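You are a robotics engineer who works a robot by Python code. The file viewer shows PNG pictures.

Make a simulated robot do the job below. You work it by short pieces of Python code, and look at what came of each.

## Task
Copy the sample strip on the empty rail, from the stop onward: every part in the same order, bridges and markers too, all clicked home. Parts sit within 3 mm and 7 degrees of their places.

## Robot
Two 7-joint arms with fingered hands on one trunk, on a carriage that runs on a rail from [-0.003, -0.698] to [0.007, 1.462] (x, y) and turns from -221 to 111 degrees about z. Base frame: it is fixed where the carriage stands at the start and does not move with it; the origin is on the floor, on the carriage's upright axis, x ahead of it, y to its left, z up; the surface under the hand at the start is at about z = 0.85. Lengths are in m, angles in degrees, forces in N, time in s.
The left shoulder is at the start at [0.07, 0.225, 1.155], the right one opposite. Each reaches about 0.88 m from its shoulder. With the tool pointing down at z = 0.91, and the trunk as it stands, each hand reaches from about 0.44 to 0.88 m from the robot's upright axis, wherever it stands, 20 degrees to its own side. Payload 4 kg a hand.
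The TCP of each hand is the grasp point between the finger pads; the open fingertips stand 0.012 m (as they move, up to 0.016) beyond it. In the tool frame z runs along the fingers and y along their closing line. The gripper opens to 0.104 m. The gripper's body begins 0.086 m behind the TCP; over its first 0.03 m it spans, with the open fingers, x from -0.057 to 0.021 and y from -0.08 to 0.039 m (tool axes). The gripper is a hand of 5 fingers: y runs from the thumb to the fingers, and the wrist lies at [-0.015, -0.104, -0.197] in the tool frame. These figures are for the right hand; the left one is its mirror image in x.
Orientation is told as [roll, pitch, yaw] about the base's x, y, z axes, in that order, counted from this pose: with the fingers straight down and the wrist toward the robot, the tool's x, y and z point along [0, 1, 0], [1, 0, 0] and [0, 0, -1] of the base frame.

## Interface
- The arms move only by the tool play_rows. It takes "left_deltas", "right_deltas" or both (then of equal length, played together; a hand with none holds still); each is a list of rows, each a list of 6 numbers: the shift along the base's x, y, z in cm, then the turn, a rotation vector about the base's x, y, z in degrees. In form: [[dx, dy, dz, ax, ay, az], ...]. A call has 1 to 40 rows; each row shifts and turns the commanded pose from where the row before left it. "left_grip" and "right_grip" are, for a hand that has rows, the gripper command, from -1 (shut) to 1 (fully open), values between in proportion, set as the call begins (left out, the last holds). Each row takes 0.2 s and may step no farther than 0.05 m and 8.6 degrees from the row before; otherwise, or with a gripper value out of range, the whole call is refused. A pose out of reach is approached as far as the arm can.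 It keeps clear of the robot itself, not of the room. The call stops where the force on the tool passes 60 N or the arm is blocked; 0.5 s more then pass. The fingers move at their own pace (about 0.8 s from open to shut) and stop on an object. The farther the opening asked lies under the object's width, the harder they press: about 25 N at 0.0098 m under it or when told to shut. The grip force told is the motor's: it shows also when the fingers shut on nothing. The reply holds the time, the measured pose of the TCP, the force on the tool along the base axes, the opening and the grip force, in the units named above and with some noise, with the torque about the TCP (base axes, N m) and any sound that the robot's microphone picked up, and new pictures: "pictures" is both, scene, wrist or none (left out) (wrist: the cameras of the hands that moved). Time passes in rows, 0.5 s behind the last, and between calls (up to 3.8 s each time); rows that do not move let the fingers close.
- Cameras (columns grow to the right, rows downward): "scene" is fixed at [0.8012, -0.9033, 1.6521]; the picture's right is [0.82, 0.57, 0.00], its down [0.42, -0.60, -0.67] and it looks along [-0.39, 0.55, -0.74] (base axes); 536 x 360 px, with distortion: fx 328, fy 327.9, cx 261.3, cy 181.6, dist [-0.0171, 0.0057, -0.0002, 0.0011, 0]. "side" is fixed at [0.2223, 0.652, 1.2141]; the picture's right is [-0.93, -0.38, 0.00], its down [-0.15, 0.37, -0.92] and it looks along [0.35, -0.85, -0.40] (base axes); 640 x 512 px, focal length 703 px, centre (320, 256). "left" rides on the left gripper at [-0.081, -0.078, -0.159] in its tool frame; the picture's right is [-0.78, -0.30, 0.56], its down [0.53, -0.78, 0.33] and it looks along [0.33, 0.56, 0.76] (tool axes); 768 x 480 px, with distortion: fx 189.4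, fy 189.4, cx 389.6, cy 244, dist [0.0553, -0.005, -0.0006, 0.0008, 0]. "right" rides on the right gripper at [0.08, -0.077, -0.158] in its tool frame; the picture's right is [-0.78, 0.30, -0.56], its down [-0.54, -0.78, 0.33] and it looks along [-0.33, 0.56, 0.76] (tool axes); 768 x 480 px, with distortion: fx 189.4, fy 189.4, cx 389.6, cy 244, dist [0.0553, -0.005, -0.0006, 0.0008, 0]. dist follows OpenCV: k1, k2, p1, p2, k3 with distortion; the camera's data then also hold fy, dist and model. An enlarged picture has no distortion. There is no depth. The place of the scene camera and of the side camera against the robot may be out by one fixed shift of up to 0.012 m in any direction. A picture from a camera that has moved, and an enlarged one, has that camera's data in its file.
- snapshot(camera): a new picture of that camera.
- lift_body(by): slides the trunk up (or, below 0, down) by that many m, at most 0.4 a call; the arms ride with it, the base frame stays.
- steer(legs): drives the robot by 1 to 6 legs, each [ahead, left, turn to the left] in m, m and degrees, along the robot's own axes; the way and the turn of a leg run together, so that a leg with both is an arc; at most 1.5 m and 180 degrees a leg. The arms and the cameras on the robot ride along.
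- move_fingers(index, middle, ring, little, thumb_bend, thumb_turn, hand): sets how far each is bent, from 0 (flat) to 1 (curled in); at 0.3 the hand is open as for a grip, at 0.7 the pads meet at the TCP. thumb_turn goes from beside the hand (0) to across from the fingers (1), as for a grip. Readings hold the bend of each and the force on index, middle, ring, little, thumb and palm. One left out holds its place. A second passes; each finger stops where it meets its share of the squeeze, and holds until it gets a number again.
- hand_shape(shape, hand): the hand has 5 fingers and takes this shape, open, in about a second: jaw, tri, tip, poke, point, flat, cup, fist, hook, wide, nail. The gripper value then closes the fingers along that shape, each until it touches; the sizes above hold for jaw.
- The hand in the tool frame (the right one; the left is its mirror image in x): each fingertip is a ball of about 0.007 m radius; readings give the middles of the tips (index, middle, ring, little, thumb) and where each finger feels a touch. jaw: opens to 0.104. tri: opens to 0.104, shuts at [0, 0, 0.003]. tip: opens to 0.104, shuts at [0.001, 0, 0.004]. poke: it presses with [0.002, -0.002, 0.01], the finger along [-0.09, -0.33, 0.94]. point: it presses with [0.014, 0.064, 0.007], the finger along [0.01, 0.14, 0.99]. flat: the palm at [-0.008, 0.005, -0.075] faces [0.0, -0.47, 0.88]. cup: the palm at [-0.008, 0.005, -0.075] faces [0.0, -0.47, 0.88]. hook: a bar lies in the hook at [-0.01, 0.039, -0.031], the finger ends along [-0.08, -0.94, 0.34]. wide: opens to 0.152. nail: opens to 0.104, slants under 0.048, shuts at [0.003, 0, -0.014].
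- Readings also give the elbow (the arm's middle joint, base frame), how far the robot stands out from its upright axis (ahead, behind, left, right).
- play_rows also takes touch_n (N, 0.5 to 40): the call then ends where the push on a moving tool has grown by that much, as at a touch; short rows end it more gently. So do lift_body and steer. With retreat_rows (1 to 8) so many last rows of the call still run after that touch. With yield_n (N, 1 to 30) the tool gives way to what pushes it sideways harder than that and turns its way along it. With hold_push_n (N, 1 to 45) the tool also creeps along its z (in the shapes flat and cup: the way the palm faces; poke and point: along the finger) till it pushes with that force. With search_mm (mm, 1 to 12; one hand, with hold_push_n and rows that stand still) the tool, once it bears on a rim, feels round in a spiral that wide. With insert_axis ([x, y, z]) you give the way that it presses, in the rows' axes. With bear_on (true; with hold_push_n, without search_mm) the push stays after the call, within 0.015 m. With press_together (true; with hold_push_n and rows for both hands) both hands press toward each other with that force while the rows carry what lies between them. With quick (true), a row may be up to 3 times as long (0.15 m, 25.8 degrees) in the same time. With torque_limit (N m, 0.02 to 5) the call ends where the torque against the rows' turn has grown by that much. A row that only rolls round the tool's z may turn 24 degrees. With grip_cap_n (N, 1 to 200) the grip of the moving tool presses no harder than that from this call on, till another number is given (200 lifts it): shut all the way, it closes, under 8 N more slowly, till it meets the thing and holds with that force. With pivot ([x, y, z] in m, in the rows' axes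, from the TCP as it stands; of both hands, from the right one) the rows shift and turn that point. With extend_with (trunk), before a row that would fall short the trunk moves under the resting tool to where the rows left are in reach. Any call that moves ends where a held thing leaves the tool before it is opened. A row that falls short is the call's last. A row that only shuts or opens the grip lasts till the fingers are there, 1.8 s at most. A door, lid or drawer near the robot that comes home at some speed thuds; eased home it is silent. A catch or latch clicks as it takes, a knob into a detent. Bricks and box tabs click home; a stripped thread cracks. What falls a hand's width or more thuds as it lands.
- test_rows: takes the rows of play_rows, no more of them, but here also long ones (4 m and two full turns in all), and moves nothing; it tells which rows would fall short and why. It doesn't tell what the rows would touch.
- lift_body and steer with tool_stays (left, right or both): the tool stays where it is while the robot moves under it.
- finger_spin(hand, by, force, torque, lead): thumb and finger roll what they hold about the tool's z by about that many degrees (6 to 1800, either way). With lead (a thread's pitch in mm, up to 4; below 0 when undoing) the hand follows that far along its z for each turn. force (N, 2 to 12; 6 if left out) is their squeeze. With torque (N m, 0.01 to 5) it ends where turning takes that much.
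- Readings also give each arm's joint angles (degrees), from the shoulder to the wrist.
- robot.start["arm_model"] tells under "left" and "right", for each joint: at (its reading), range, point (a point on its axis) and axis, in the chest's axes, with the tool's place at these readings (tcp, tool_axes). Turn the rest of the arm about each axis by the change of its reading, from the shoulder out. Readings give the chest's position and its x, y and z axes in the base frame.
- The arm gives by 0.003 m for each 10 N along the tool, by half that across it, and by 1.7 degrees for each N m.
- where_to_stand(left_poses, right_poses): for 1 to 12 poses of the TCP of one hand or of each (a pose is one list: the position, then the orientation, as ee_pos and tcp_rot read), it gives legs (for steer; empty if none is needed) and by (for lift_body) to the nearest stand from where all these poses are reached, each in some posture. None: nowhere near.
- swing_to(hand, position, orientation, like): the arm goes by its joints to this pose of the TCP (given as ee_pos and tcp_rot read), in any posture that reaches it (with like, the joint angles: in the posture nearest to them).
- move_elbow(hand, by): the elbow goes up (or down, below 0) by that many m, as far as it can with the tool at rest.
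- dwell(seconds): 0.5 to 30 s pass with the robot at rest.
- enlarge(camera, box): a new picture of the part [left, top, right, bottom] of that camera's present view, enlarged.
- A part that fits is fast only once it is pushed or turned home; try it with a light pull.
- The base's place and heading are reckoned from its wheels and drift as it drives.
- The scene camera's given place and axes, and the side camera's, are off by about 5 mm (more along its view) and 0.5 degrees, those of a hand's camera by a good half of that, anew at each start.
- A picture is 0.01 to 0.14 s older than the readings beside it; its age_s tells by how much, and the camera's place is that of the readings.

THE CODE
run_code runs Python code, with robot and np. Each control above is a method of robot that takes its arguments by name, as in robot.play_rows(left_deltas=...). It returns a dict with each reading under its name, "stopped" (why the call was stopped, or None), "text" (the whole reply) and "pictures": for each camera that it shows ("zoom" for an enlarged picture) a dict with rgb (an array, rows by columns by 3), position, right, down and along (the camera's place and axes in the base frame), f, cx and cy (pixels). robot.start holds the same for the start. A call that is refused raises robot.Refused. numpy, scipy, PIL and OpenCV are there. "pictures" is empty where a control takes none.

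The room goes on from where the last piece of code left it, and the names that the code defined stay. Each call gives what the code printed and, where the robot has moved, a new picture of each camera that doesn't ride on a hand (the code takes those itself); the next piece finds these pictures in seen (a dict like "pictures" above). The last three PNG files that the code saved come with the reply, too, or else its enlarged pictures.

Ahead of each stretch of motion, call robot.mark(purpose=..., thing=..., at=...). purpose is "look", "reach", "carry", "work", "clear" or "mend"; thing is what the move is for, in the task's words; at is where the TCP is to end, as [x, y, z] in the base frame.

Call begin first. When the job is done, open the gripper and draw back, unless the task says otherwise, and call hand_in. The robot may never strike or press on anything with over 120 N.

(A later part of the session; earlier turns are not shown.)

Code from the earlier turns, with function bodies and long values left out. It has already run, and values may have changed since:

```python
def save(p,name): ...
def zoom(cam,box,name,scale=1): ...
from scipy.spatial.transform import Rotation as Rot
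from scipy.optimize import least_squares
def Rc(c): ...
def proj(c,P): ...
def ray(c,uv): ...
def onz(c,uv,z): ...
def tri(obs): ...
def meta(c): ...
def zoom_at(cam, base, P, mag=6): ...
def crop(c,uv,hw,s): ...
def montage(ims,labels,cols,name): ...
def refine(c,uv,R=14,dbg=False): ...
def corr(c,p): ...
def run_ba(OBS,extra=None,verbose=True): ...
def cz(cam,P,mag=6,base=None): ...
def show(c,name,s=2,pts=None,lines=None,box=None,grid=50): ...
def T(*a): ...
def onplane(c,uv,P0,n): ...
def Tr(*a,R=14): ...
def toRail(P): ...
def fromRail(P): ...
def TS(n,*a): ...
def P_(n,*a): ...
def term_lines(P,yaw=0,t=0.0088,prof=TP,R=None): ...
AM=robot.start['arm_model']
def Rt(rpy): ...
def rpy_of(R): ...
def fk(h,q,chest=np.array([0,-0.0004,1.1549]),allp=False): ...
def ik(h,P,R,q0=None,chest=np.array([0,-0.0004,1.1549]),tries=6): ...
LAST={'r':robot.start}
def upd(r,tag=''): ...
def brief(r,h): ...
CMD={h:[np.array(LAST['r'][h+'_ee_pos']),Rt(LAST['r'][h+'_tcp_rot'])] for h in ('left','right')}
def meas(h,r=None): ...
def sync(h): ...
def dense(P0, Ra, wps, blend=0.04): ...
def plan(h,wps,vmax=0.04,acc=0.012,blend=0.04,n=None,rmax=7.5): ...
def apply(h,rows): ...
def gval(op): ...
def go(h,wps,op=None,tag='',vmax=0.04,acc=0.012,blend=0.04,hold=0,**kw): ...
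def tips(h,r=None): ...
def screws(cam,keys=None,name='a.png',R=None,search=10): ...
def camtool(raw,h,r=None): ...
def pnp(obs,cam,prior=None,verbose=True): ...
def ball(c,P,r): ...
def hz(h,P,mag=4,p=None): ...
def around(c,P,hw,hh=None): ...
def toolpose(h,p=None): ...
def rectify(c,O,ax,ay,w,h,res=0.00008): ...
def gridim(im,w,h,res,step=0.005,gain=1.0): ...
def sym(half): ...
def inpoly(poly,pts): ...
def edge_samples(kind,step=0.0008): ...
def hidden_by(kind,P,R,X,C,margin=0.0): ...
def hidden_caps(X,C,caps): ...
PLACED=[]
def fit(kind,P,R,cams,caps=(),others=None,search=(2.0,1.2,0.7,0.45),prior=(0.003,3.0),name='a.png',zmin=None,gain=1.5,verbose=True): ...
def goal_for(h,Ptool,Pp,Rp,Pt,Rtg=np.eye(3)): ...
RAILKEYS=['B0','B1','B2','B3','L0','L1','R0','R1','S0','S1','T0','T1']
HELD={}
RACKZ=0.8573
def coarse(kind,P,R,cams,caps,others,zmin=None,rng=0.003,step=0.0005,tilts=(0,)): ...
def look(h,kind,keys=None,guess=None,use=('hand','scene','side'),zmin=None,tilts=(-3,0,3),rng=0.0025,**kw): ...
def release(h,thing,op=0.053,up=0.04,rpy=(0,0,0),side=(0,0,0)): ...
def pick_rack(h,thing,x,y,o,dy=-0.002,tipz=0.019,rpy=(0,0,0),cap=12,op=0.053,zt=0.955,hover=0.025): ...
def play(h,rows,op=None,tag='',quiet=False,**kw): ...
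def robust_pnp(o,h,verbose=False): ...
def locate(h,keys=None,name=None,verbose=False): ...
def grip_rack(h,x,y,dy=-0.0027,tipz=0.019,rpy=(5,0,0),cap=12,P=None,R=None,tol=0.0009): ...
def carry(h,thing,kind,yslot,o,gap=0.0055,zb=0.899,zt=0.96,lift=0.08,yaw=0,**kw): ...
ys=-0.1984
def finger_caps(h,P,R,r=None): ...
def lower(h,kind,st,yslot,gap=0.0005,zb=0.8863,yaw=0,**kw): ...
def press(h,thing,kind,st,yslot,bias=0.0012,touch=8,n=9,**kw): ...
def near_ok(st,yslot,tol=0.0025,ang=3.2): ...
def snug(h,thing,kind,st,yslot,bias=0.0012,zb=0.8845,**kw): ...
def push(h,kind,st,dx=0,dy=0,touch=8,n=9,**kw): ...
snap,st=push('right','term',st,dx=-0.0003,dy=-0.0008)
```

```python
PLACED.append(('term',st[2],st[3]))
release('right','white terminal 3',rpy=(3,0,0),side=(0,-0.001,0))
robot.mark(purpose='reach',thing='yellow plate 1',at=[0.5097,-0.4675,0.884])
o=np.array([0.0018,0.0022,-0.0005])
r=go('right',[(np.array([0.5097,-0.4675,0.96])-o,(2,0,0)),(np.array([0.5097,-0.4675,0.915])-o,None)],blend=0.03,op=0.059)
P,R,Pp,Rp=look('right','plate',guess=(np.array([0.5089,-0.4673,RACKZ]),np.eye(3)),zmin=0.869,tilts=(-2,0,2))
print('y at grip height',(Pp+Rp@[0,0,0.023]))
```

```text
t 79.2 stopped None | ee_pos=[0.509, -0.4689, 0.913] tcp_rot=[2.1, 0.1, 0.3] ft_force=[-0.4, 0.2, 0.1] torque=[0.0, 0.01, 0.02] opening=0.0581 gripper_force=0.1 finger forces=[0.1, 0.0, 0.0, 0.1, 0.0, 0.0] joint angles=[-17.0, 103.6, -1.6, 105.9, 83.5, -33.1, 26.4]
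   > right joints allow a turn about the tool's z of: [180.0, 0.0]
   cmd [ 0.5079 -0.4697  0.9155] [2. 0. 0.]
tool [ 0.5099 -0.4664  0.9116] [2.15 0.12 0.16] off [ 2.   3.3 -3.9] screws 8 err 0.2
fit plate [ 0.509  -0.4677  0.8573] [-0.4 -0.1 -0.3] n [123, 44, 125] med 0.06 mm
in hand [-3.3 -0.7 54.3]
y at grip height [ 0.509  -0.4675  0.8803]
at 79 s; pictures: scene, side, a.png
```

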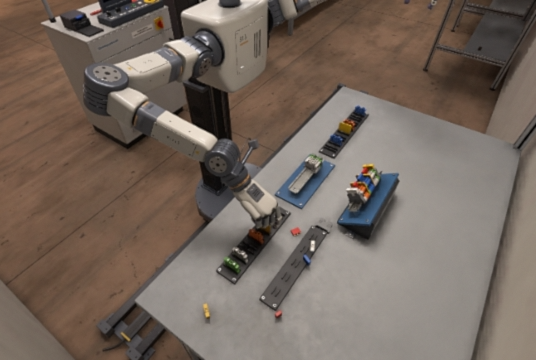

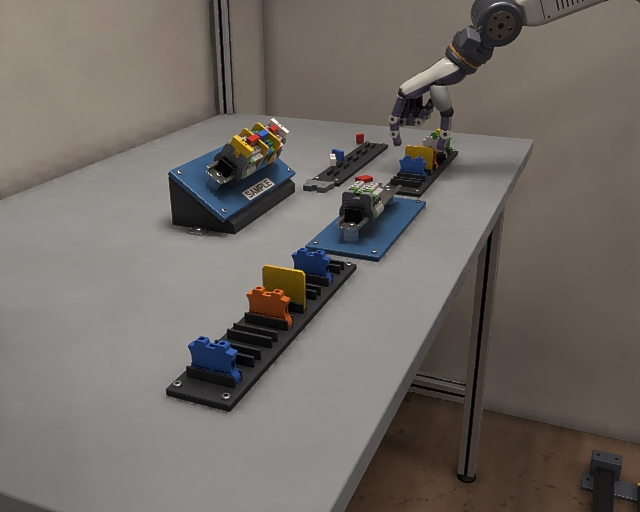

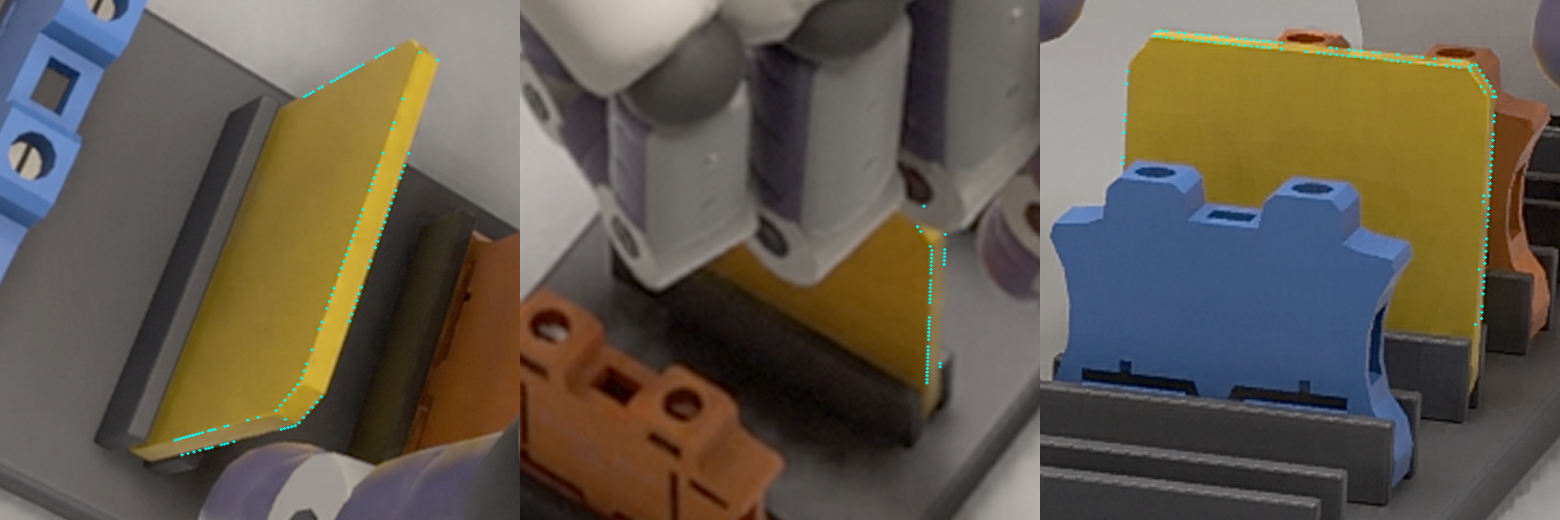

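```python
r=grip_rack('right',0.509,-0.4675,dy=-0.0002,tipz=0.023,rpy=(2,0,0),cap=11,P=P,R=R,tol=0.0006)
if r:
    print(r['right_fingertips'])
    P,R,Pp,Rp=look('right','plate',guess=(np.array([0.509,-0.4675,RACKZ]),np.eye(3)),zmin=0.869,tilts=(-2,0,2),rng=0.0015)
```

```text
tool [ 0.5105 -0.4684  0.885 ] [ 1.72 -0.15 -0.35] off [ 2.6  2.8 -2.9] screws 8 err 0.3
grip error mm [ 0.7 -0.5  0.9] [ 1.7 -0.1 -0.3]
t 82.1 stopped None | ee_pos=[0.5102, -0.471, 0.8867] tcp_rot=[1.7, -0.2, -0.3] ft_force=[-0.9, 0.7, -0.7] torque=[0.02, 0.0, 0.04] opening=0.0415 gripper_force=10.7 finger forces=[10.5, 0.0, 0.0, 0.0, 10.6, 0.0] joint angles=[-24.4, 103.3, 1.7, 105.2, 78.1, -29.7, 30.7]
   > right joints allow a turn about the tool's z of: [170.0, 0.0]
   cmd [ 0.5078 -0.4711  0.888 ] [ 1.9 -0.1 -0.2]
[[0.0013, 0.0229, 0.0037], None, None, None, [-0.0002, -0.0238, 0.0029]]
[[0.0009, 0.0269, 0.0041], [-0.0092, -0.0047, -0.0537], [-0.0247, -0.007, -0.0601], [-0.0366, -0.0073, -0.0669], [0.0006, -0.0289, 0.0027]]
tool [ 0.5106 -0.4685  0.8852] [ 1.68 -0.17 -0.32] off [ 2.8  2.6 -2.7] screws 8 err 0.3
fit plate [ 0.5101 -0.4692  0.8577] [-3.4  0.1  0.9] n [87, 0, 91] med 0.04 mm
in hand [-1.5 -0.6 27.5]
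at 82 s; pictures: scene, side, a.png
```

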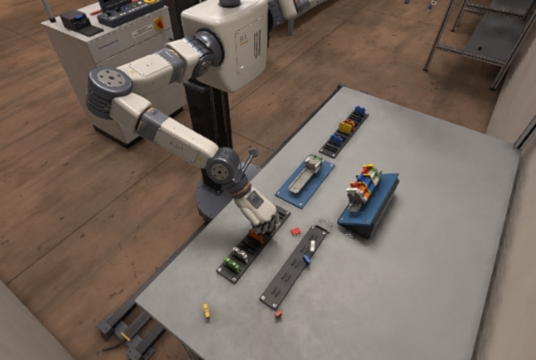

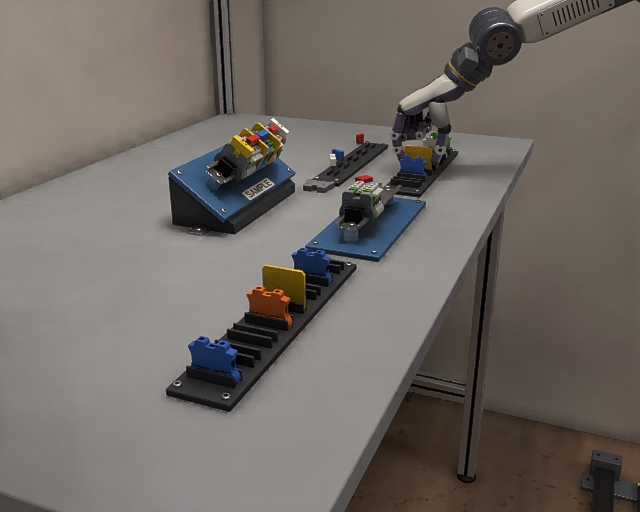

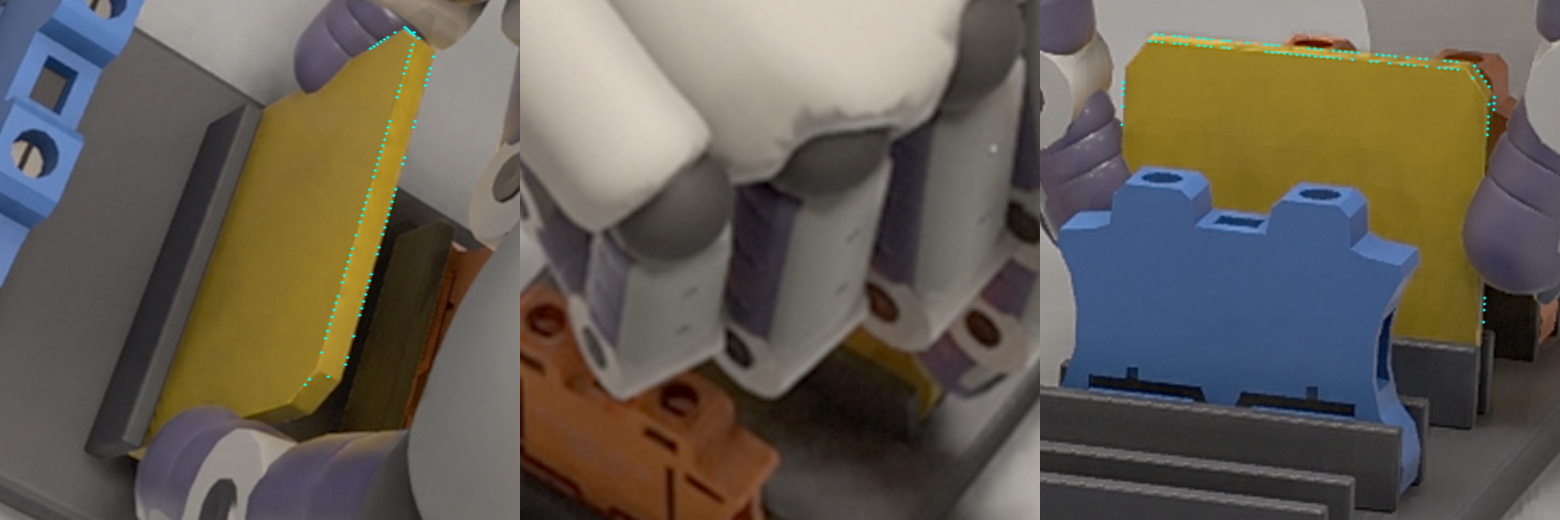

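```python
HELD['right']=(R.T@(np.array([0.5101,-0.4677,RACKZ])-P),R.T@Rot.from_euler('x',-1,degrees=True).as_matrix())
ys=-0.2042
st=carry('right','yellow plate 1','plate',ys,np.array([0.002,0.003,-0.002]),gap=0.007,yaw=-1.2,zb=0.897,tilts=(-6,-3,0,3,6))
```

```text
t 85.0 stopped None | ee_pos=[0.5092, -0.2151, 0.9246] tcp_rot=[2.9, -0.2, -1.5] ft_force=[1.2, 0.0, -0.3] torque=[0.0, 0.0, 0.05] opening=0.0411 gripper_force=11.1 finger forces=[10.4, 0.0, 0.0, 0.1, 10.4, 0.0] joint angles=[-48.2, 134.6, 31.8, 126.2, 52.5, -44.7, 97.4]
   > right joints allow a turn about the tool's z of: [70.0, -40.0]
   cmd [ 0.5076 -0.2155  0.9269] [ 2.7 -0.2 -1.5]
tool [ 0.5088 -0.2129  0.9239] [ 2.85 -0.15 -1.43] off [ 1.2  2.7 -3. ] screws 8 err 0.2
fit plate [ 0.5078 -0.211   0.8967] [ 0.6  0.4 -1.1] n [89, 27, 96] med 0.06 mm
in hand [ 0.5 -1.1 27.3]
at 85 s; pictures: scene, side, a.png
```

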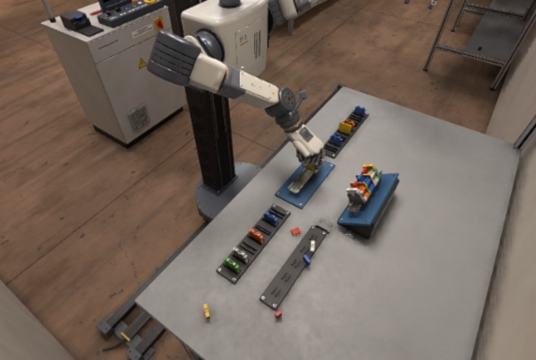

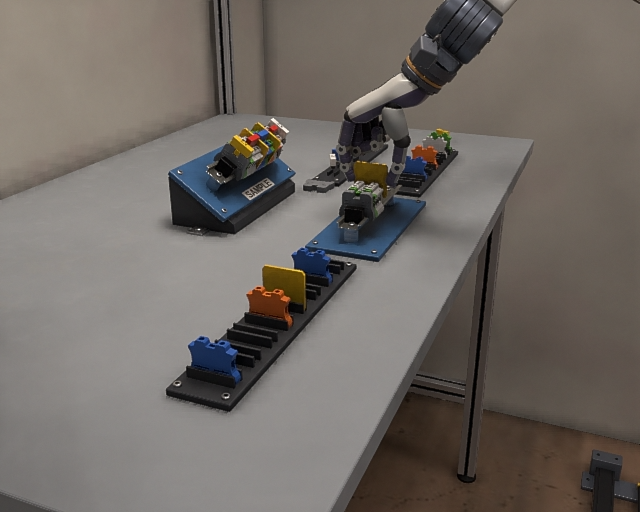

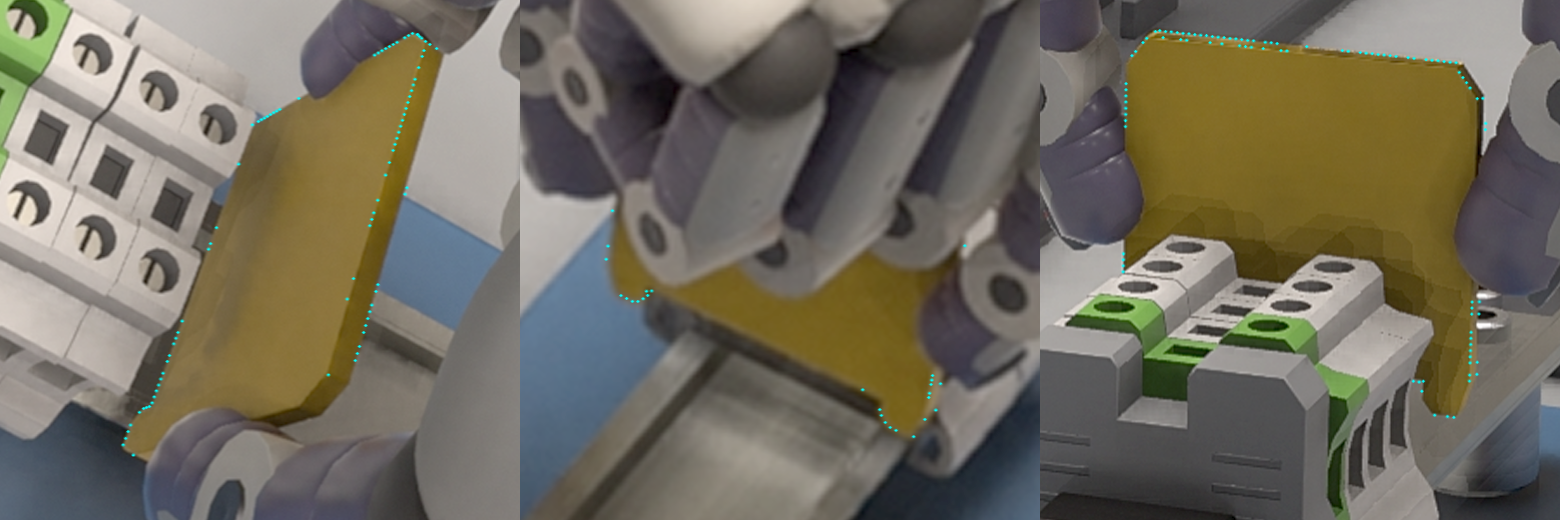

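```python
st=lower('right','plate',st,ys,gap=0.0012,zb=0.8853,yaw=-1.2,tilts=(-2,0,2),rng=0.0015)
if near_ok(st,ys,0.0035): st=snug('right','yellow plate 1','plate',st,ys,bias=0.0006,zb=0.8835,tilts=(-2,0,2),rng=0.0015)
print(LAST['r']['right_finger forces'],LAST['r'].get('right_touch'))
```

```text
F [-0.2, 0.4, 0.3] None
tool [ 0.5101 -0.2075  0.9134] [ 2.26 -0.57 -1.4 ] off [ 1.5  2.2 -2.1] screws 8 err 0.3
fit plate [ 0.5095 -0.2054  0.8863] [ 0.6  0.3 -1.6] n [45, 43, 98] med 0.06 mm
in hand [ 1.  -0.9 27.2]
F [0.0, -0.9, 0.1] None False
tool [ 0.5099 -0.2056  0.9108] [ 2.29 -0.61 -1.43] off [ 1.7  2.3 -2. ] screws 7 err 0.2
fit plate [ 0.5091 -0.2037  0.8833] [ 0.5  0.2 -1.1] n [67, 51, 119] med 0.05 mm
in hand [ 0.8 -1.1 27.5]
[10.4, 0.0, 0.0, 0.0, 10.4, 0.0] [[0.0013, 0.0228, 0.0037], None, None, None, [-0.0008, -0.0241, 0.003]]
at 87 s; pictures: scene, side, a.png
```

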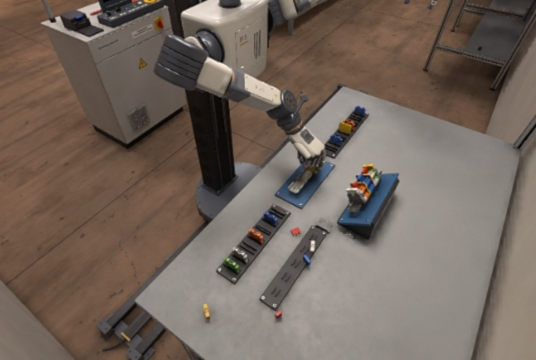

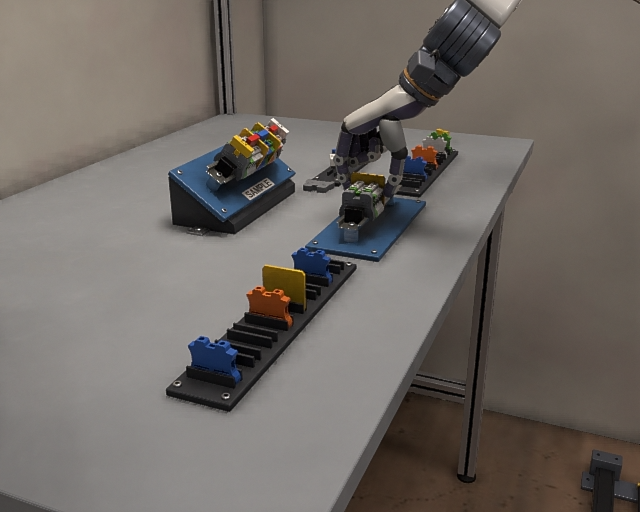

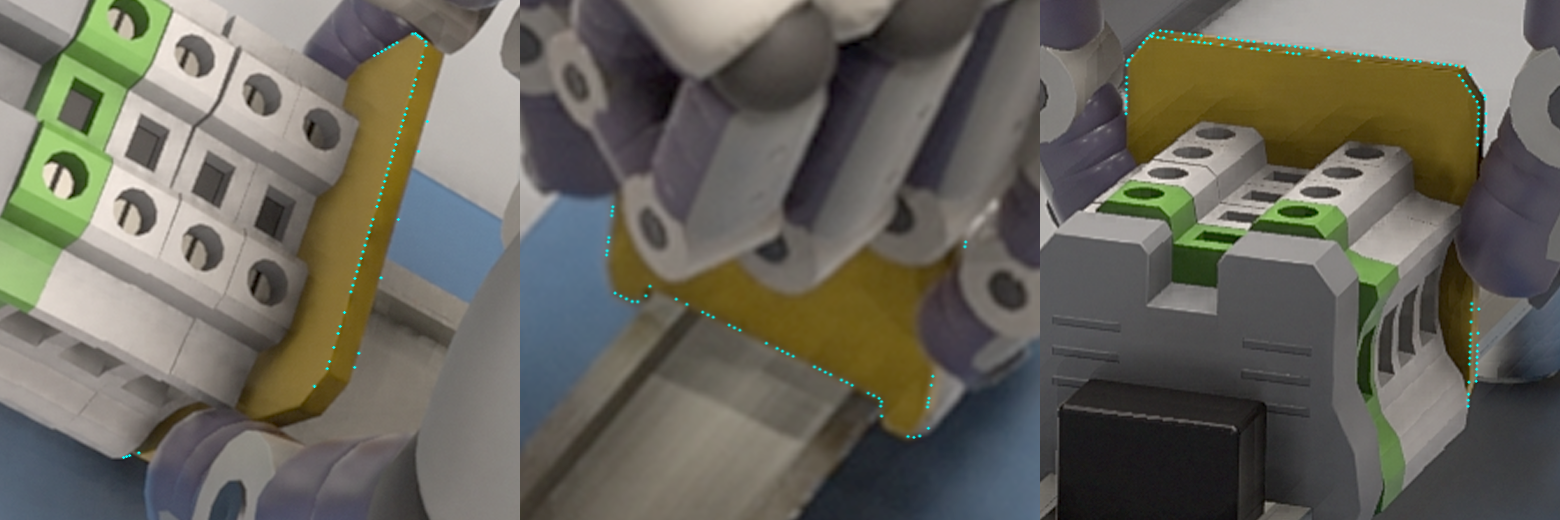

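```python
snap,st=push('right','plate',st,dy=-0.0001,n=7,tilts=(-2,0,2),rng=0.0015)
```

```text
t 88.9 stopped stopped in row 7 (right hand): the force on the tool changed by as much as was asked; the commanded pose now lies on the row's line, as far along as the tool got | ee_pos=[0.5083, -0.2064, 0.9085] tcp_rot=[2.3, -0.8, -1.3] ft_force=[0.7, -0.2, 2.2] torque=[-0.01, -0.02, -0.05] opening=0.041 gripper_force=11.1 finger forces=[11.0, 0.0, 0.1, 0.0, 10.6, 0.0] joint angles=[-52.2, 136.0, 33.3, 125.9, 48.0, -46.4, 101.4]
   > right joints allow a turn about the tool's z of: [50.0, -140.0]
   > heard: snap
   > stopped in row 7 (right hand): the force on the tool changed by as much as was asked; the commanded pose now lies on the row's line, as far along as the tool got
   cmd [ 0.5082 -0.2079  0.9093] [ 2.1 -0.6 -1.6]
tool [ 0.5099 -0.2055  0.9073] [ 2.28 -0.68 -1.44] off [ 1.7  2.5 -2. ] screws 7 err 0.1
fit plate [ 0.5091 -0.2035  0.8809] [ 0.8  0.2 -1.2] n [72, 53, 114] med 0.06 mm
in hand [ 0.9 -1.2 26.4]
SNAP
at 89 s; pictures: scene, side, a.png
```

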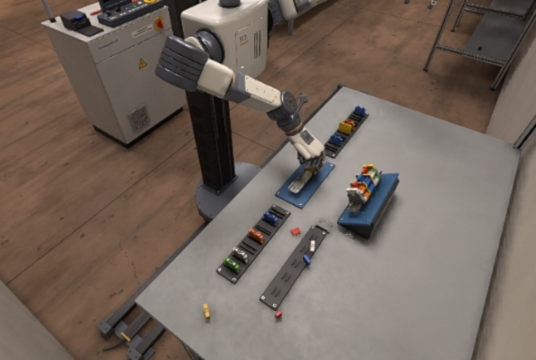

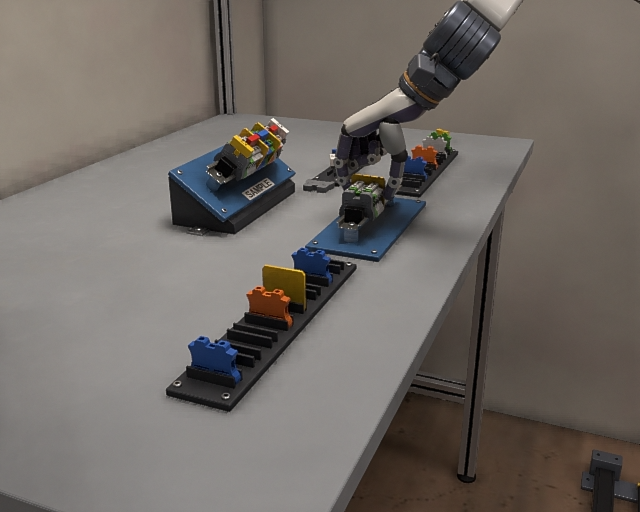

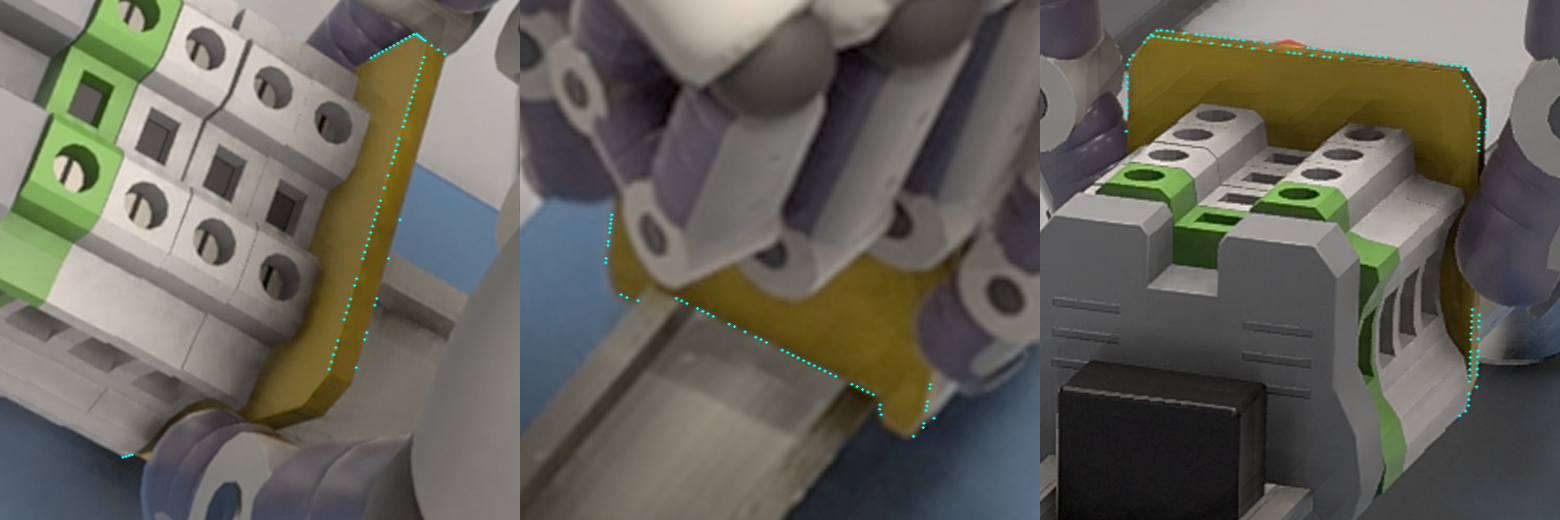

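```python
PLACED.append(('plate',st[2],st[3]))
release('right','yellow plate 1',op=0.057,rpy=(4,0,0),up=0.042)
def reach_rack(h,thing,x,y,o,dy=-0.0027,rpy=(5,0,0),op=0.053,zt=0.955,zh=0.908,via=()):
    tgt=np.array([x+0.0008,y+dy-0.0003,zh])
    robot.mark(purpose='reach',thing=thing,at=[round(tgt[0],4),round(tgt[1],4),0.880])
    rows=plan(h,list(via)+[(np.r_[tgt[:2],zt]-o,rpy),(tgt-o,None)],blend=0.03)
    t=robot.test_rows(**{h+'_deltas':rows.tolist()})['text']
    if 'every row is in reach' not in t: print(t); return None
    r=play(h,rows,op=op)
    return None if r['stopped'] else r
ys=-0.2100
r=reach_rack('right','blue terminal 1',0.5089,-0.4313,np.array([0.002,0.003,-0.003]),dy=-0.003,rpy=(6,0,0))
if r: r=grip_rack('right',0.5089,-0.4313,dy=-0.003,rpy=(6,0,0),cap=11,tol=0.0006)
if r: st=carry('right','blue terminal 1','term',ys,np.array([0.0015,0.0027,-0.0025]),yaw=-1.0,zt=0.965)
```

```text
t 93.5 stopped None | ee_pos=[0.5085, -0.4376, 0.9089] tcp_rot=[5.9, 0.1, 0.0] ft_force=[-0.4, -0.4, -0.6] torque=[0.02, -0.03, 0.01] opening=0.0526 gripper_force=0.1 finger forces=[0.0, 0.0, 0.1, 0.1, 0.1, 0.0] joint angles=[-21.3, 105.5, 1.0, 108.2, 83.9, -29.9, 31.5]
   > right joints allow a turn about the tool's z of: [180.0, 0.0]
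   cmd [ 0.5077 -0.4376  0.911 ] [6. 0. 0.]
tool [ 0.5104 -0.4354  0.908 ] [ 5.96 -0.01  0.06] off [ 2.7  2.2 -3. ] screws 8 err 0.2
tool [ 0.5094 -0.4339  0.8794] [6.   0.04 0.08] off [ 2.4  3.  -3.6] screws 7 err 0.1
grip error mm [-0.3  0.8 -0.6] [6.  0.  0.1]
tool [ 0.5095 -0.4353  0.8798] [ 5.97 -0.04  0.1 ] off [ 2.5  2.4 -3.3] screws 7 err 0.1
after nudge [-0.2 -0.6 -0.3]
t 96.9 stopped None | ee_pos=[0.508, -0.4359, 0.8815] tcp_rot=[5.8, 0.1, 0.0] ft_force=[-0.4, 0.4, 0.6] torque=[-0.02, 0.0, 0.0] opening=0.0345 gripper_force=10.4 finger forces=[9.8, 0.1, 0.0, 0.0, 9.8, 0.0] joint angles=[-28.5, 105.5, 3.7, 107.5, 79.1, -26.1, 35.3]
   > right joints allow a turn about the tool's z of: [170.0, 0.0]
   cmd [ 0.507  -0.4377  0.8831] [ 6.   0.  -0.1]
[[0.0, 0.0206, 0.0037], None, None, None, [-0.0002, -0.021, 0.003]]
t 99.8 stopped None | ee_pos=[0.5087, -0.222, 0.9205] tcp_rot=[6.4, -0.2, -1.0] ft_force=[0.2, -0.3, -0.4] torque=[0.01, 0.01, -0.01] opening=0.0339 gripper_force=10.4 finger forces=[9.9, 0.0, 0.0, 0.1, 9.9, 0.0] joint angles=[-48.0, 131.0, 30.2, 125.6, 51.3, -40.6, 96.1]
   > right joints allow a turn about the tool's z of: [80.0, -40.0]
   cmd [ 0.5085 -0.2222  0.924 ] [ 6.  -0.  -0.9]
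tool [ 0.5099 -0.2202  0.9207] [ 6.38 -0.16 -1.07] off [ 1.3  2.  -3.2] screws 8 err 0.2
fit term [ 0.5095 -0.2156  0.8985] [ 0.2 -0.3 -0.8] n [120, 17, 198] med 0.06 mm
in hand [ 2.1 -0.5 22.6]
at 100 s; pictures: scene, side, a.png
```

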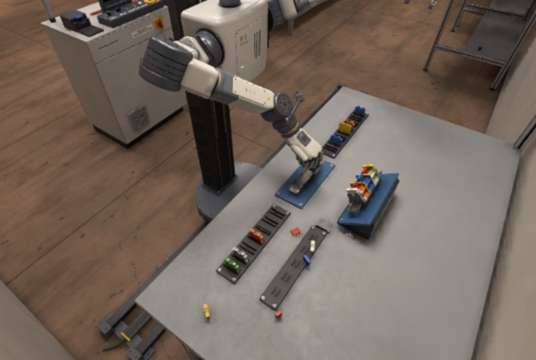

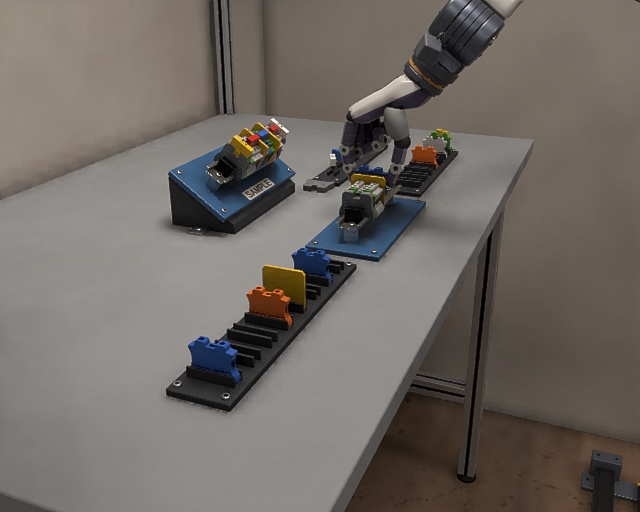

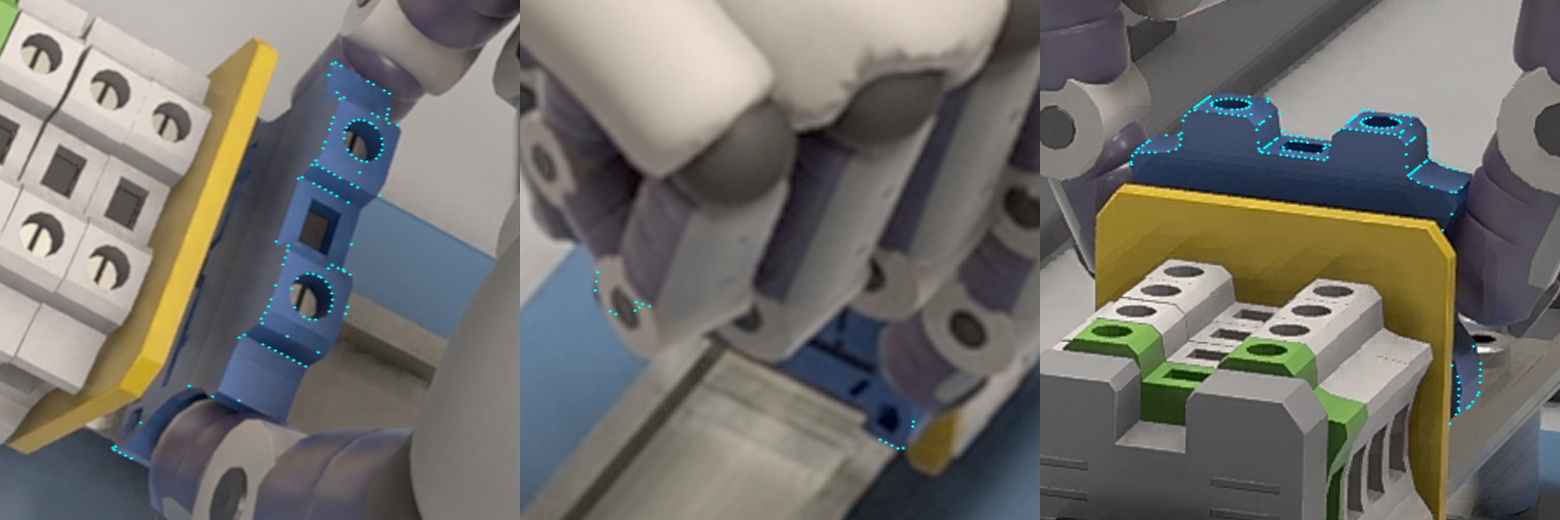

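```python
kw=dict(tilts=(-2,0,2),rng=0.0015)
st=lower('right','term',st,ys,gap=0.0008,zb=0.8853,yaw=-0.9,**kw)
if near_ok(st,ys,0.0035): st=snug('right','blue terminal 1','term',st,ys,bias=0.0005,zb=0.8832,**kw)
print(LAST['r']['right_finger forces'],LAST['r'].get('right_touch'))
if abs(st[2][1]-ys)<0.0006 and near_ok(st,ys): snap,st=push('right','term',st,n=7,**kw)
```

```text
F [0.0, 0.0, -0.2] None
tool [ 0.5104 -0.2147  0.9076] [ 6.05  0.31 -1.09] off [ 2.1  2.5 -3.1] screws 7 err 0.1
fit term [ 0.5095 -0.2108  0.886 ] [-1.7  0.1 -0.9] n [102, 20, 12] med 0.05 mm
in hand [ 1.6 -0.8 21.9]
F [0.5, -1.2, -0.3] None False
tool [ 0.5097 -0.2139  0.9055] [ 6.08  0.24 -1.07] off [ 1.9  2.1 -2.5] screws 7 err 0.2
fit term [ 0.5089 -0.21    0.8837] [-0.9  0.1 -0.7] n [87, 23, 10] med 0.05 mm
in hand [ 1.6 -0.8 22.1]
[9.9, 0.0, 0.0, 0.0, 9.9, 0.0] [[0.0006, 0.0202, 0.0033], None, None, None, [0.0011, -0.0208, 0.003]]
t 103.3 stopped stopped in row 6 (right hand): the force on the tool changed by as much as was asked; the commanded pose now lies on the row's line, as far along as the tool got | ee_pos=[0.5104, -0.2156, 0.9049] tcp_rot=[6.1, 0.3, -1.0] ft_force=[-0.8, -2.7, 0.9] torque=[-0.01, 0.0, -0.02] opening=0.034 gripper_force=11.2 finger forces=[10.1, 0.0, 0.0, 0.1, 10.7, 0.1] joint angles=[-52.1, 132.4, 31.7, 124.9, 48.0, -41.5, 99.3]
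   > right joints allow a turn about the tool's z of: [70.0, -140.0]
   > heard: snap
   > stopped in row 6 (right hand): the force on the tool changed by as much as was asked; the commanded pose now lies on the row's line, as far along as the tool got
   cmd [ 0.5079 -0.216   0.9052] [ 5.7  0.3 -1. ]
tool [ 0.5101 -0.2137  0.9028] [ 6.08  0.24 -1.1 ] off [ 2.2  2.2 -2.3] screws 7 err 0.2
fit term [ 0.5091 -0.2101  0.8809] [-0.3  0.1 -0.8] n [82, 26, 10] med 0.04 mm
in hand [ 1.3 -0.9 22.2]
SNAP
at 103 s; pictures: scene, side, a.png
```

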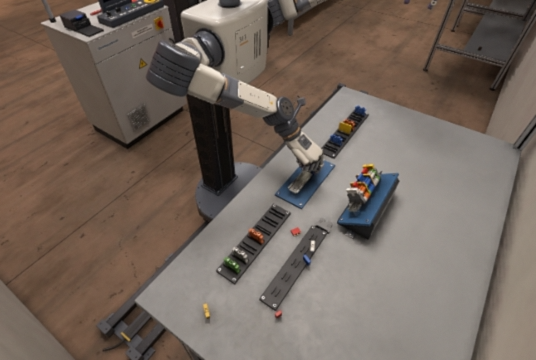

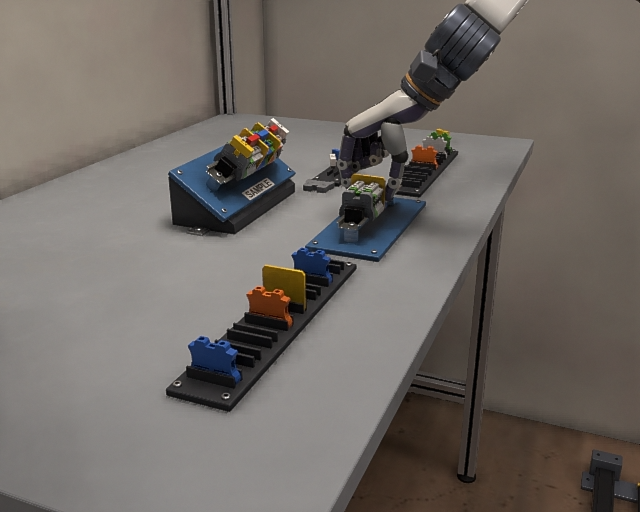

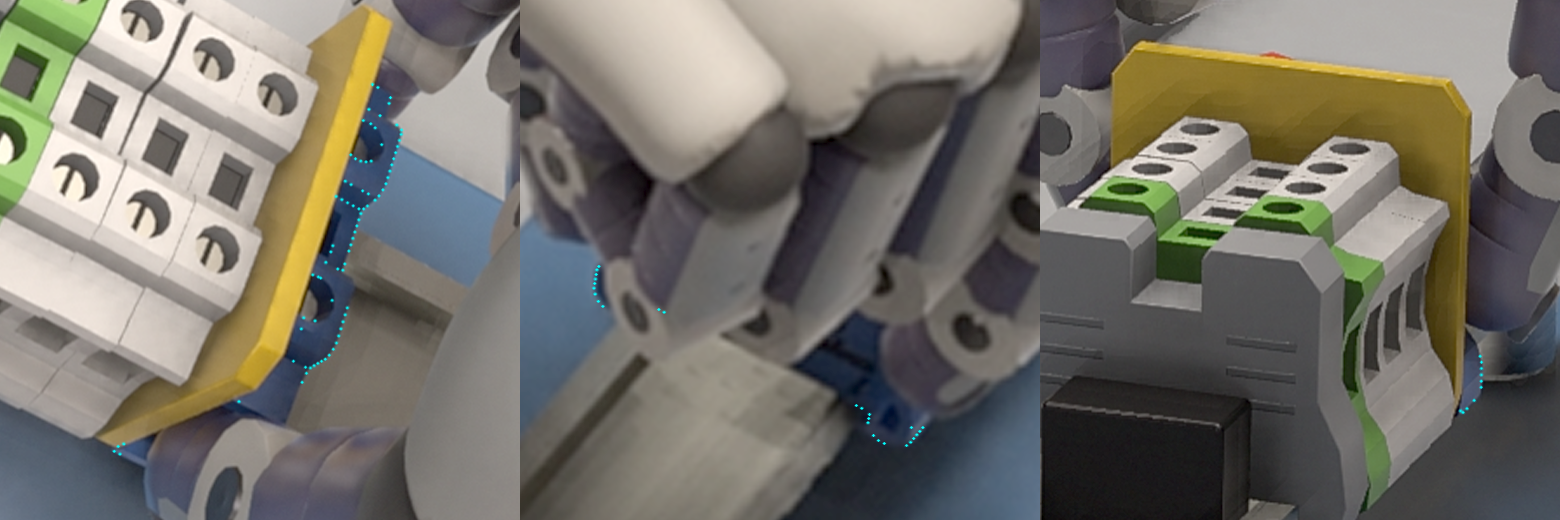

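```python
PLACED.append(('term',st[2],st[3]))
release('right','blue terminal 1',rpy=(5,0,0),up=0.045,side=(0,-0.001,0))
for y in (-0.012,0.2036):
    rows=plan('right',[((0.509,y-0.002,0.958),(5,0,0)),((0.509,y-0.002,0.883),None)],blend=0.03)
    print(robot.test_rows(right_deltas=rows.tolist())['text'])
```

```text
right hand would fall short: row 6, 7, 8, 9 (row 6: joint 1, 2 at its end (1 is at the shoulder); short by 0.025 m and 0.0 degrees; another posture of the arm reaches the last pose; with extend_with the robot looks for a place from which the rows are in reach)
right fingertips at the last pose, as now bent (base frame): [[0.544, -0.013, 0.877], [0.506, -0.026, 0.927], [0.503, -0.043, 0.934], [0.502, -0.054, 0.94], [0.476, -0.013, 0.878]]
right hand would fall short: row 6, 7, 8, 9, 10, 11, 12, 13, 14, 15 (row 6: joint 1, 2 at its end (1 is at the shoulder); short by 0.021 m and 0.0 degrees; another posture of the arm reaches the last pose; with extend_with the robot looks for a place from which the rows are in reach)
right fingertips at the last pose, as now bent (base frame): [[0.544, 0.203, 0.877], [0.506, 0.189, 0.927], [0.503, 0.172, 0.933], [0.502, 0.161, 0.939], [0.476, 0.202, 0.878]]
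at 105 s; pictures: scene, side
```

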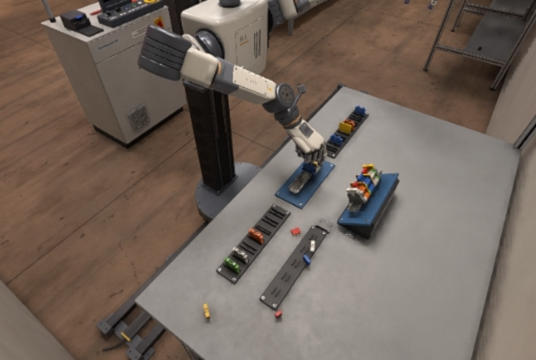

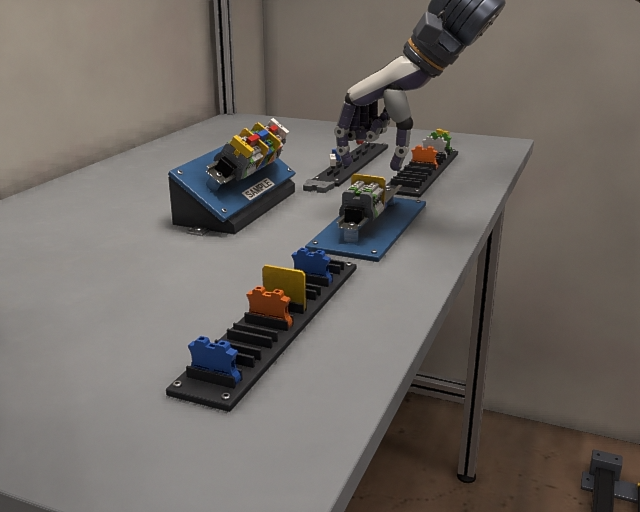

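```python
r=LAST['r']; print(r['right_elbow'],r['right_joint angles'],r['chest position'])
P,R=meas('right'); q=np.array(r['right_joint angles']); rg=np.array(AM['right']['range'])
for ze in np.arange(1.35,0.9,-0.05):
    def f(q):
        p,rr,pts=fk('right',q,allp=True); return np.r_[(p-P)*1000,np.degrees(Rot.from_matrix(rr@R.T).as_rotvec())*3,(pts[3][2]-ze)*300]
    s=least_squares(f,q); q=s.x; print(round(ze,2),q.round(0),fk('right',q,allp=True)[2][3].round(3),round(s.cost,2))
```

```text
[0.245, -0.4665, 1.3163] [-43.3, 133.0, 30.1, 126.1, 57.9, -41.0, 92.2] [0.0007, 0.0005, 1.1543]
1.35 [-39. 140.  23. 126.  56. -34.  99.] [ 0.25  -0.439  1.35 ] 0.0
1.3 [-46. 130.  34. 126.  58. -44.  89.] [ 0.246 -0.479  1.3  ] 0.0
1.25 [-57. 123.  49. 126.  59. -53.  82.] [ 0.242 -0.503  1.25 ] 0.0
1.2 [-73. 118.  68. 126.  58. -61.  76.] [ 0.24  -0.517  1.2  ] 0.0
1.15 [-92. 116.  90. 126.  56. -69.  71.] [ 0.238 -0.522  1.15 ] 0.0
1.1 [-111.  118.  112.  126.   53.  -77.   65.] [ 0.236 -0.518  1.1  ] 0.0
1.05 [-126.  122.  130.  126.   50.  -84.   59.] [ 0.235 -0.504  1.05 ] 0.0
1.0 [-137.  130.  145.  126.   46.  -92.   52.] [ 0.235 -0.48   1.   ] 0.0
0.95 [-145.  139.  157.  126.   40. -100.   43.] [ 0.236 -0.441  0.95 ] 0.0
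at 105 s; pictures: none, as the robot has not moved
```

```python
def both(wl,wr,opl=None,opr=None,blend=0.04):
    n=max(len(plan('left',wl,blend=blend)),len(plan('right',wr,blend=blend)))
    def pad(h,w):
        return plan(h,w,n=n,blend=blend)
    rl,rr_=pad('left',wl),pad('right',wr)
    t=robot.test_rows(left_deltas=rl.tolist(),right_deltas=rr_.tolist())['text']
    if 'every row is in reach' not in t: print(t); return None
    a={}
    if opl is not None: a['left_grip']=gval(opl)
    if opr is not None: a['right_grip']=gval(opr)
    r=upd(robot.play_rows(left_deltas=rl.tolist(),right_deltas=rr_.tolist(),**a))
    if r['stopped']: sync('left'); sync('right')
    else: apply('left',rl); apply('right',rr_)
    brief(r,'left'); print('R',r['right_ee_pos'],r['right_joint angles']); return None if r['stopped'] else r
oL=np.array([-0.0005,0.004,-0.0035]); oR=np.array([0.002,0.003,-0.003])
robot.mark(purpose='reach',thing='blue terminal 2',at=[0.510,-0.0125,0.8825])
r=both([(np.array([0.5103,-0.0125,1.0])-oL,(0,0,0)),(np.array([0.5103,-0.0125,0.91])-oL,None)],
       [(np.array([0.5097,-0.45,0.965])-oR,(5,0,0)),(np.array([0.5097,-0.614,0.96])-oR,None),(np.array([0.5097,-0.614,0.915])-oR,None)])
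ys=-0.2189
if r: r=grip_rack('left',0.5095,-0.0096,dy=-0.0026,tipz=0.0215,rpy=(0,0,0),cap=12)
if r: st=carry('left','blue terminal 2','term',ys,np.array([0.0,0.004,-0.0035]),yaw=-0.5,zt=0.972,lift=0.085)
```

```text
t 108.8 stopped None | ee_pos=[0.5111, -0.0147, 0.9091] tcp_rot=[0.2, 0.2, -0.2] ft_force=[0.1, 0.3, -0.6] torque=[0.01, -0.02, 0.02] opening=0.0529 gripper_force=0.0 finger forces=[0.0, 0.1, 0.0, 0.0, 0.0, 0.1] joint angles=[84.1, 19.5, -92.5, 110.8, 46.4, -89.2, 92.2]
   > left joints allow a turn about the tool's z of: [230.0, -100.0]
   > right joints allow a turn about the tool's z of: [140.0, -40.0]
R [0.5106, -0.6169, 0.9164] [-25.3, 96.8, 9.1, 76.7, 117.7, -41.2, -20.6]
tool [ 0.5107 -0.0133  0.9081] [ 0.1   0.13 -0.23] off [-0.1  3.2 -5.4] screws 6 err 0.2
tool [ 0.5107 -0.0129  0.8827] [ 0.09  0.15 -0.27] off [ 0.2  2.5 -5.3] screws 5 err 0.1
grip error mm [ 0.4 -0.7  0.1] [ 0.1  0.1 -0.3]
t 111.4 stopped None | ee_pos=[0.5105, -0.0152, 0.8839] tcp_rot=[0.1, 0.2, -0.3] ft_force=[-1.6, -3.4, 0.8] torque=[-0.07, 0.04, -0.03] opening=0.0288 gripper_force=12.0 finger forces=[4.0, 0.0, 0.1, 0.1, 5.4, 0.1] joint angles=[82.9, 19.4, -94.9, 110.1, 44.2, -87.2, 93.5]
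   > left joints allow a turn about the tool's z of: [230.0, -90.0]
   cmd [ 0.5104 -0.0154  0.888 ] [-0.1 -0.1  0.2]
[[0.0038, 0.017, 0.0041], None, None, None, [0.0038, -0.0235, 0.0109]]
t 114.4 stopped None | ee_pos=[0.5089, -0.2294, 0.9254] tcp_rot=[0.3, 0.3, -0.8] ft_force=[-0.3, -1.7, 1.2] torque=[-0.01, -0.01, -0.02] opening=0.0306 gripper_force=5.8 finger forces=[3.0, 0.0, 0.0, 0.0, 2.8, 0.0] joint angles=[85.4, -17.2, -91.8, 72.8, 49.3, -88.4, 90.3]
   > left joints allow a turn about the tool's z of: [120.0, -10.0]
   cmd [ 0.5101 -0.2317  0.9279] [ 0.1  0.1 -0.8]
tool [ 0.5107 -0.228   0.9229] [ 0.26  0.3  -0.79] off [ 0.7  3.7 -5. ] screws 10 err 0.2
fit term [ 0.5079 -0.2239  0.8977] [-2.6  0.6 -1.4] n [40, 90, 74] med 0.09 mm
in hand [ 4.  -2.7 25.3]
at 114 s; pictures: scene, side, a.png
```

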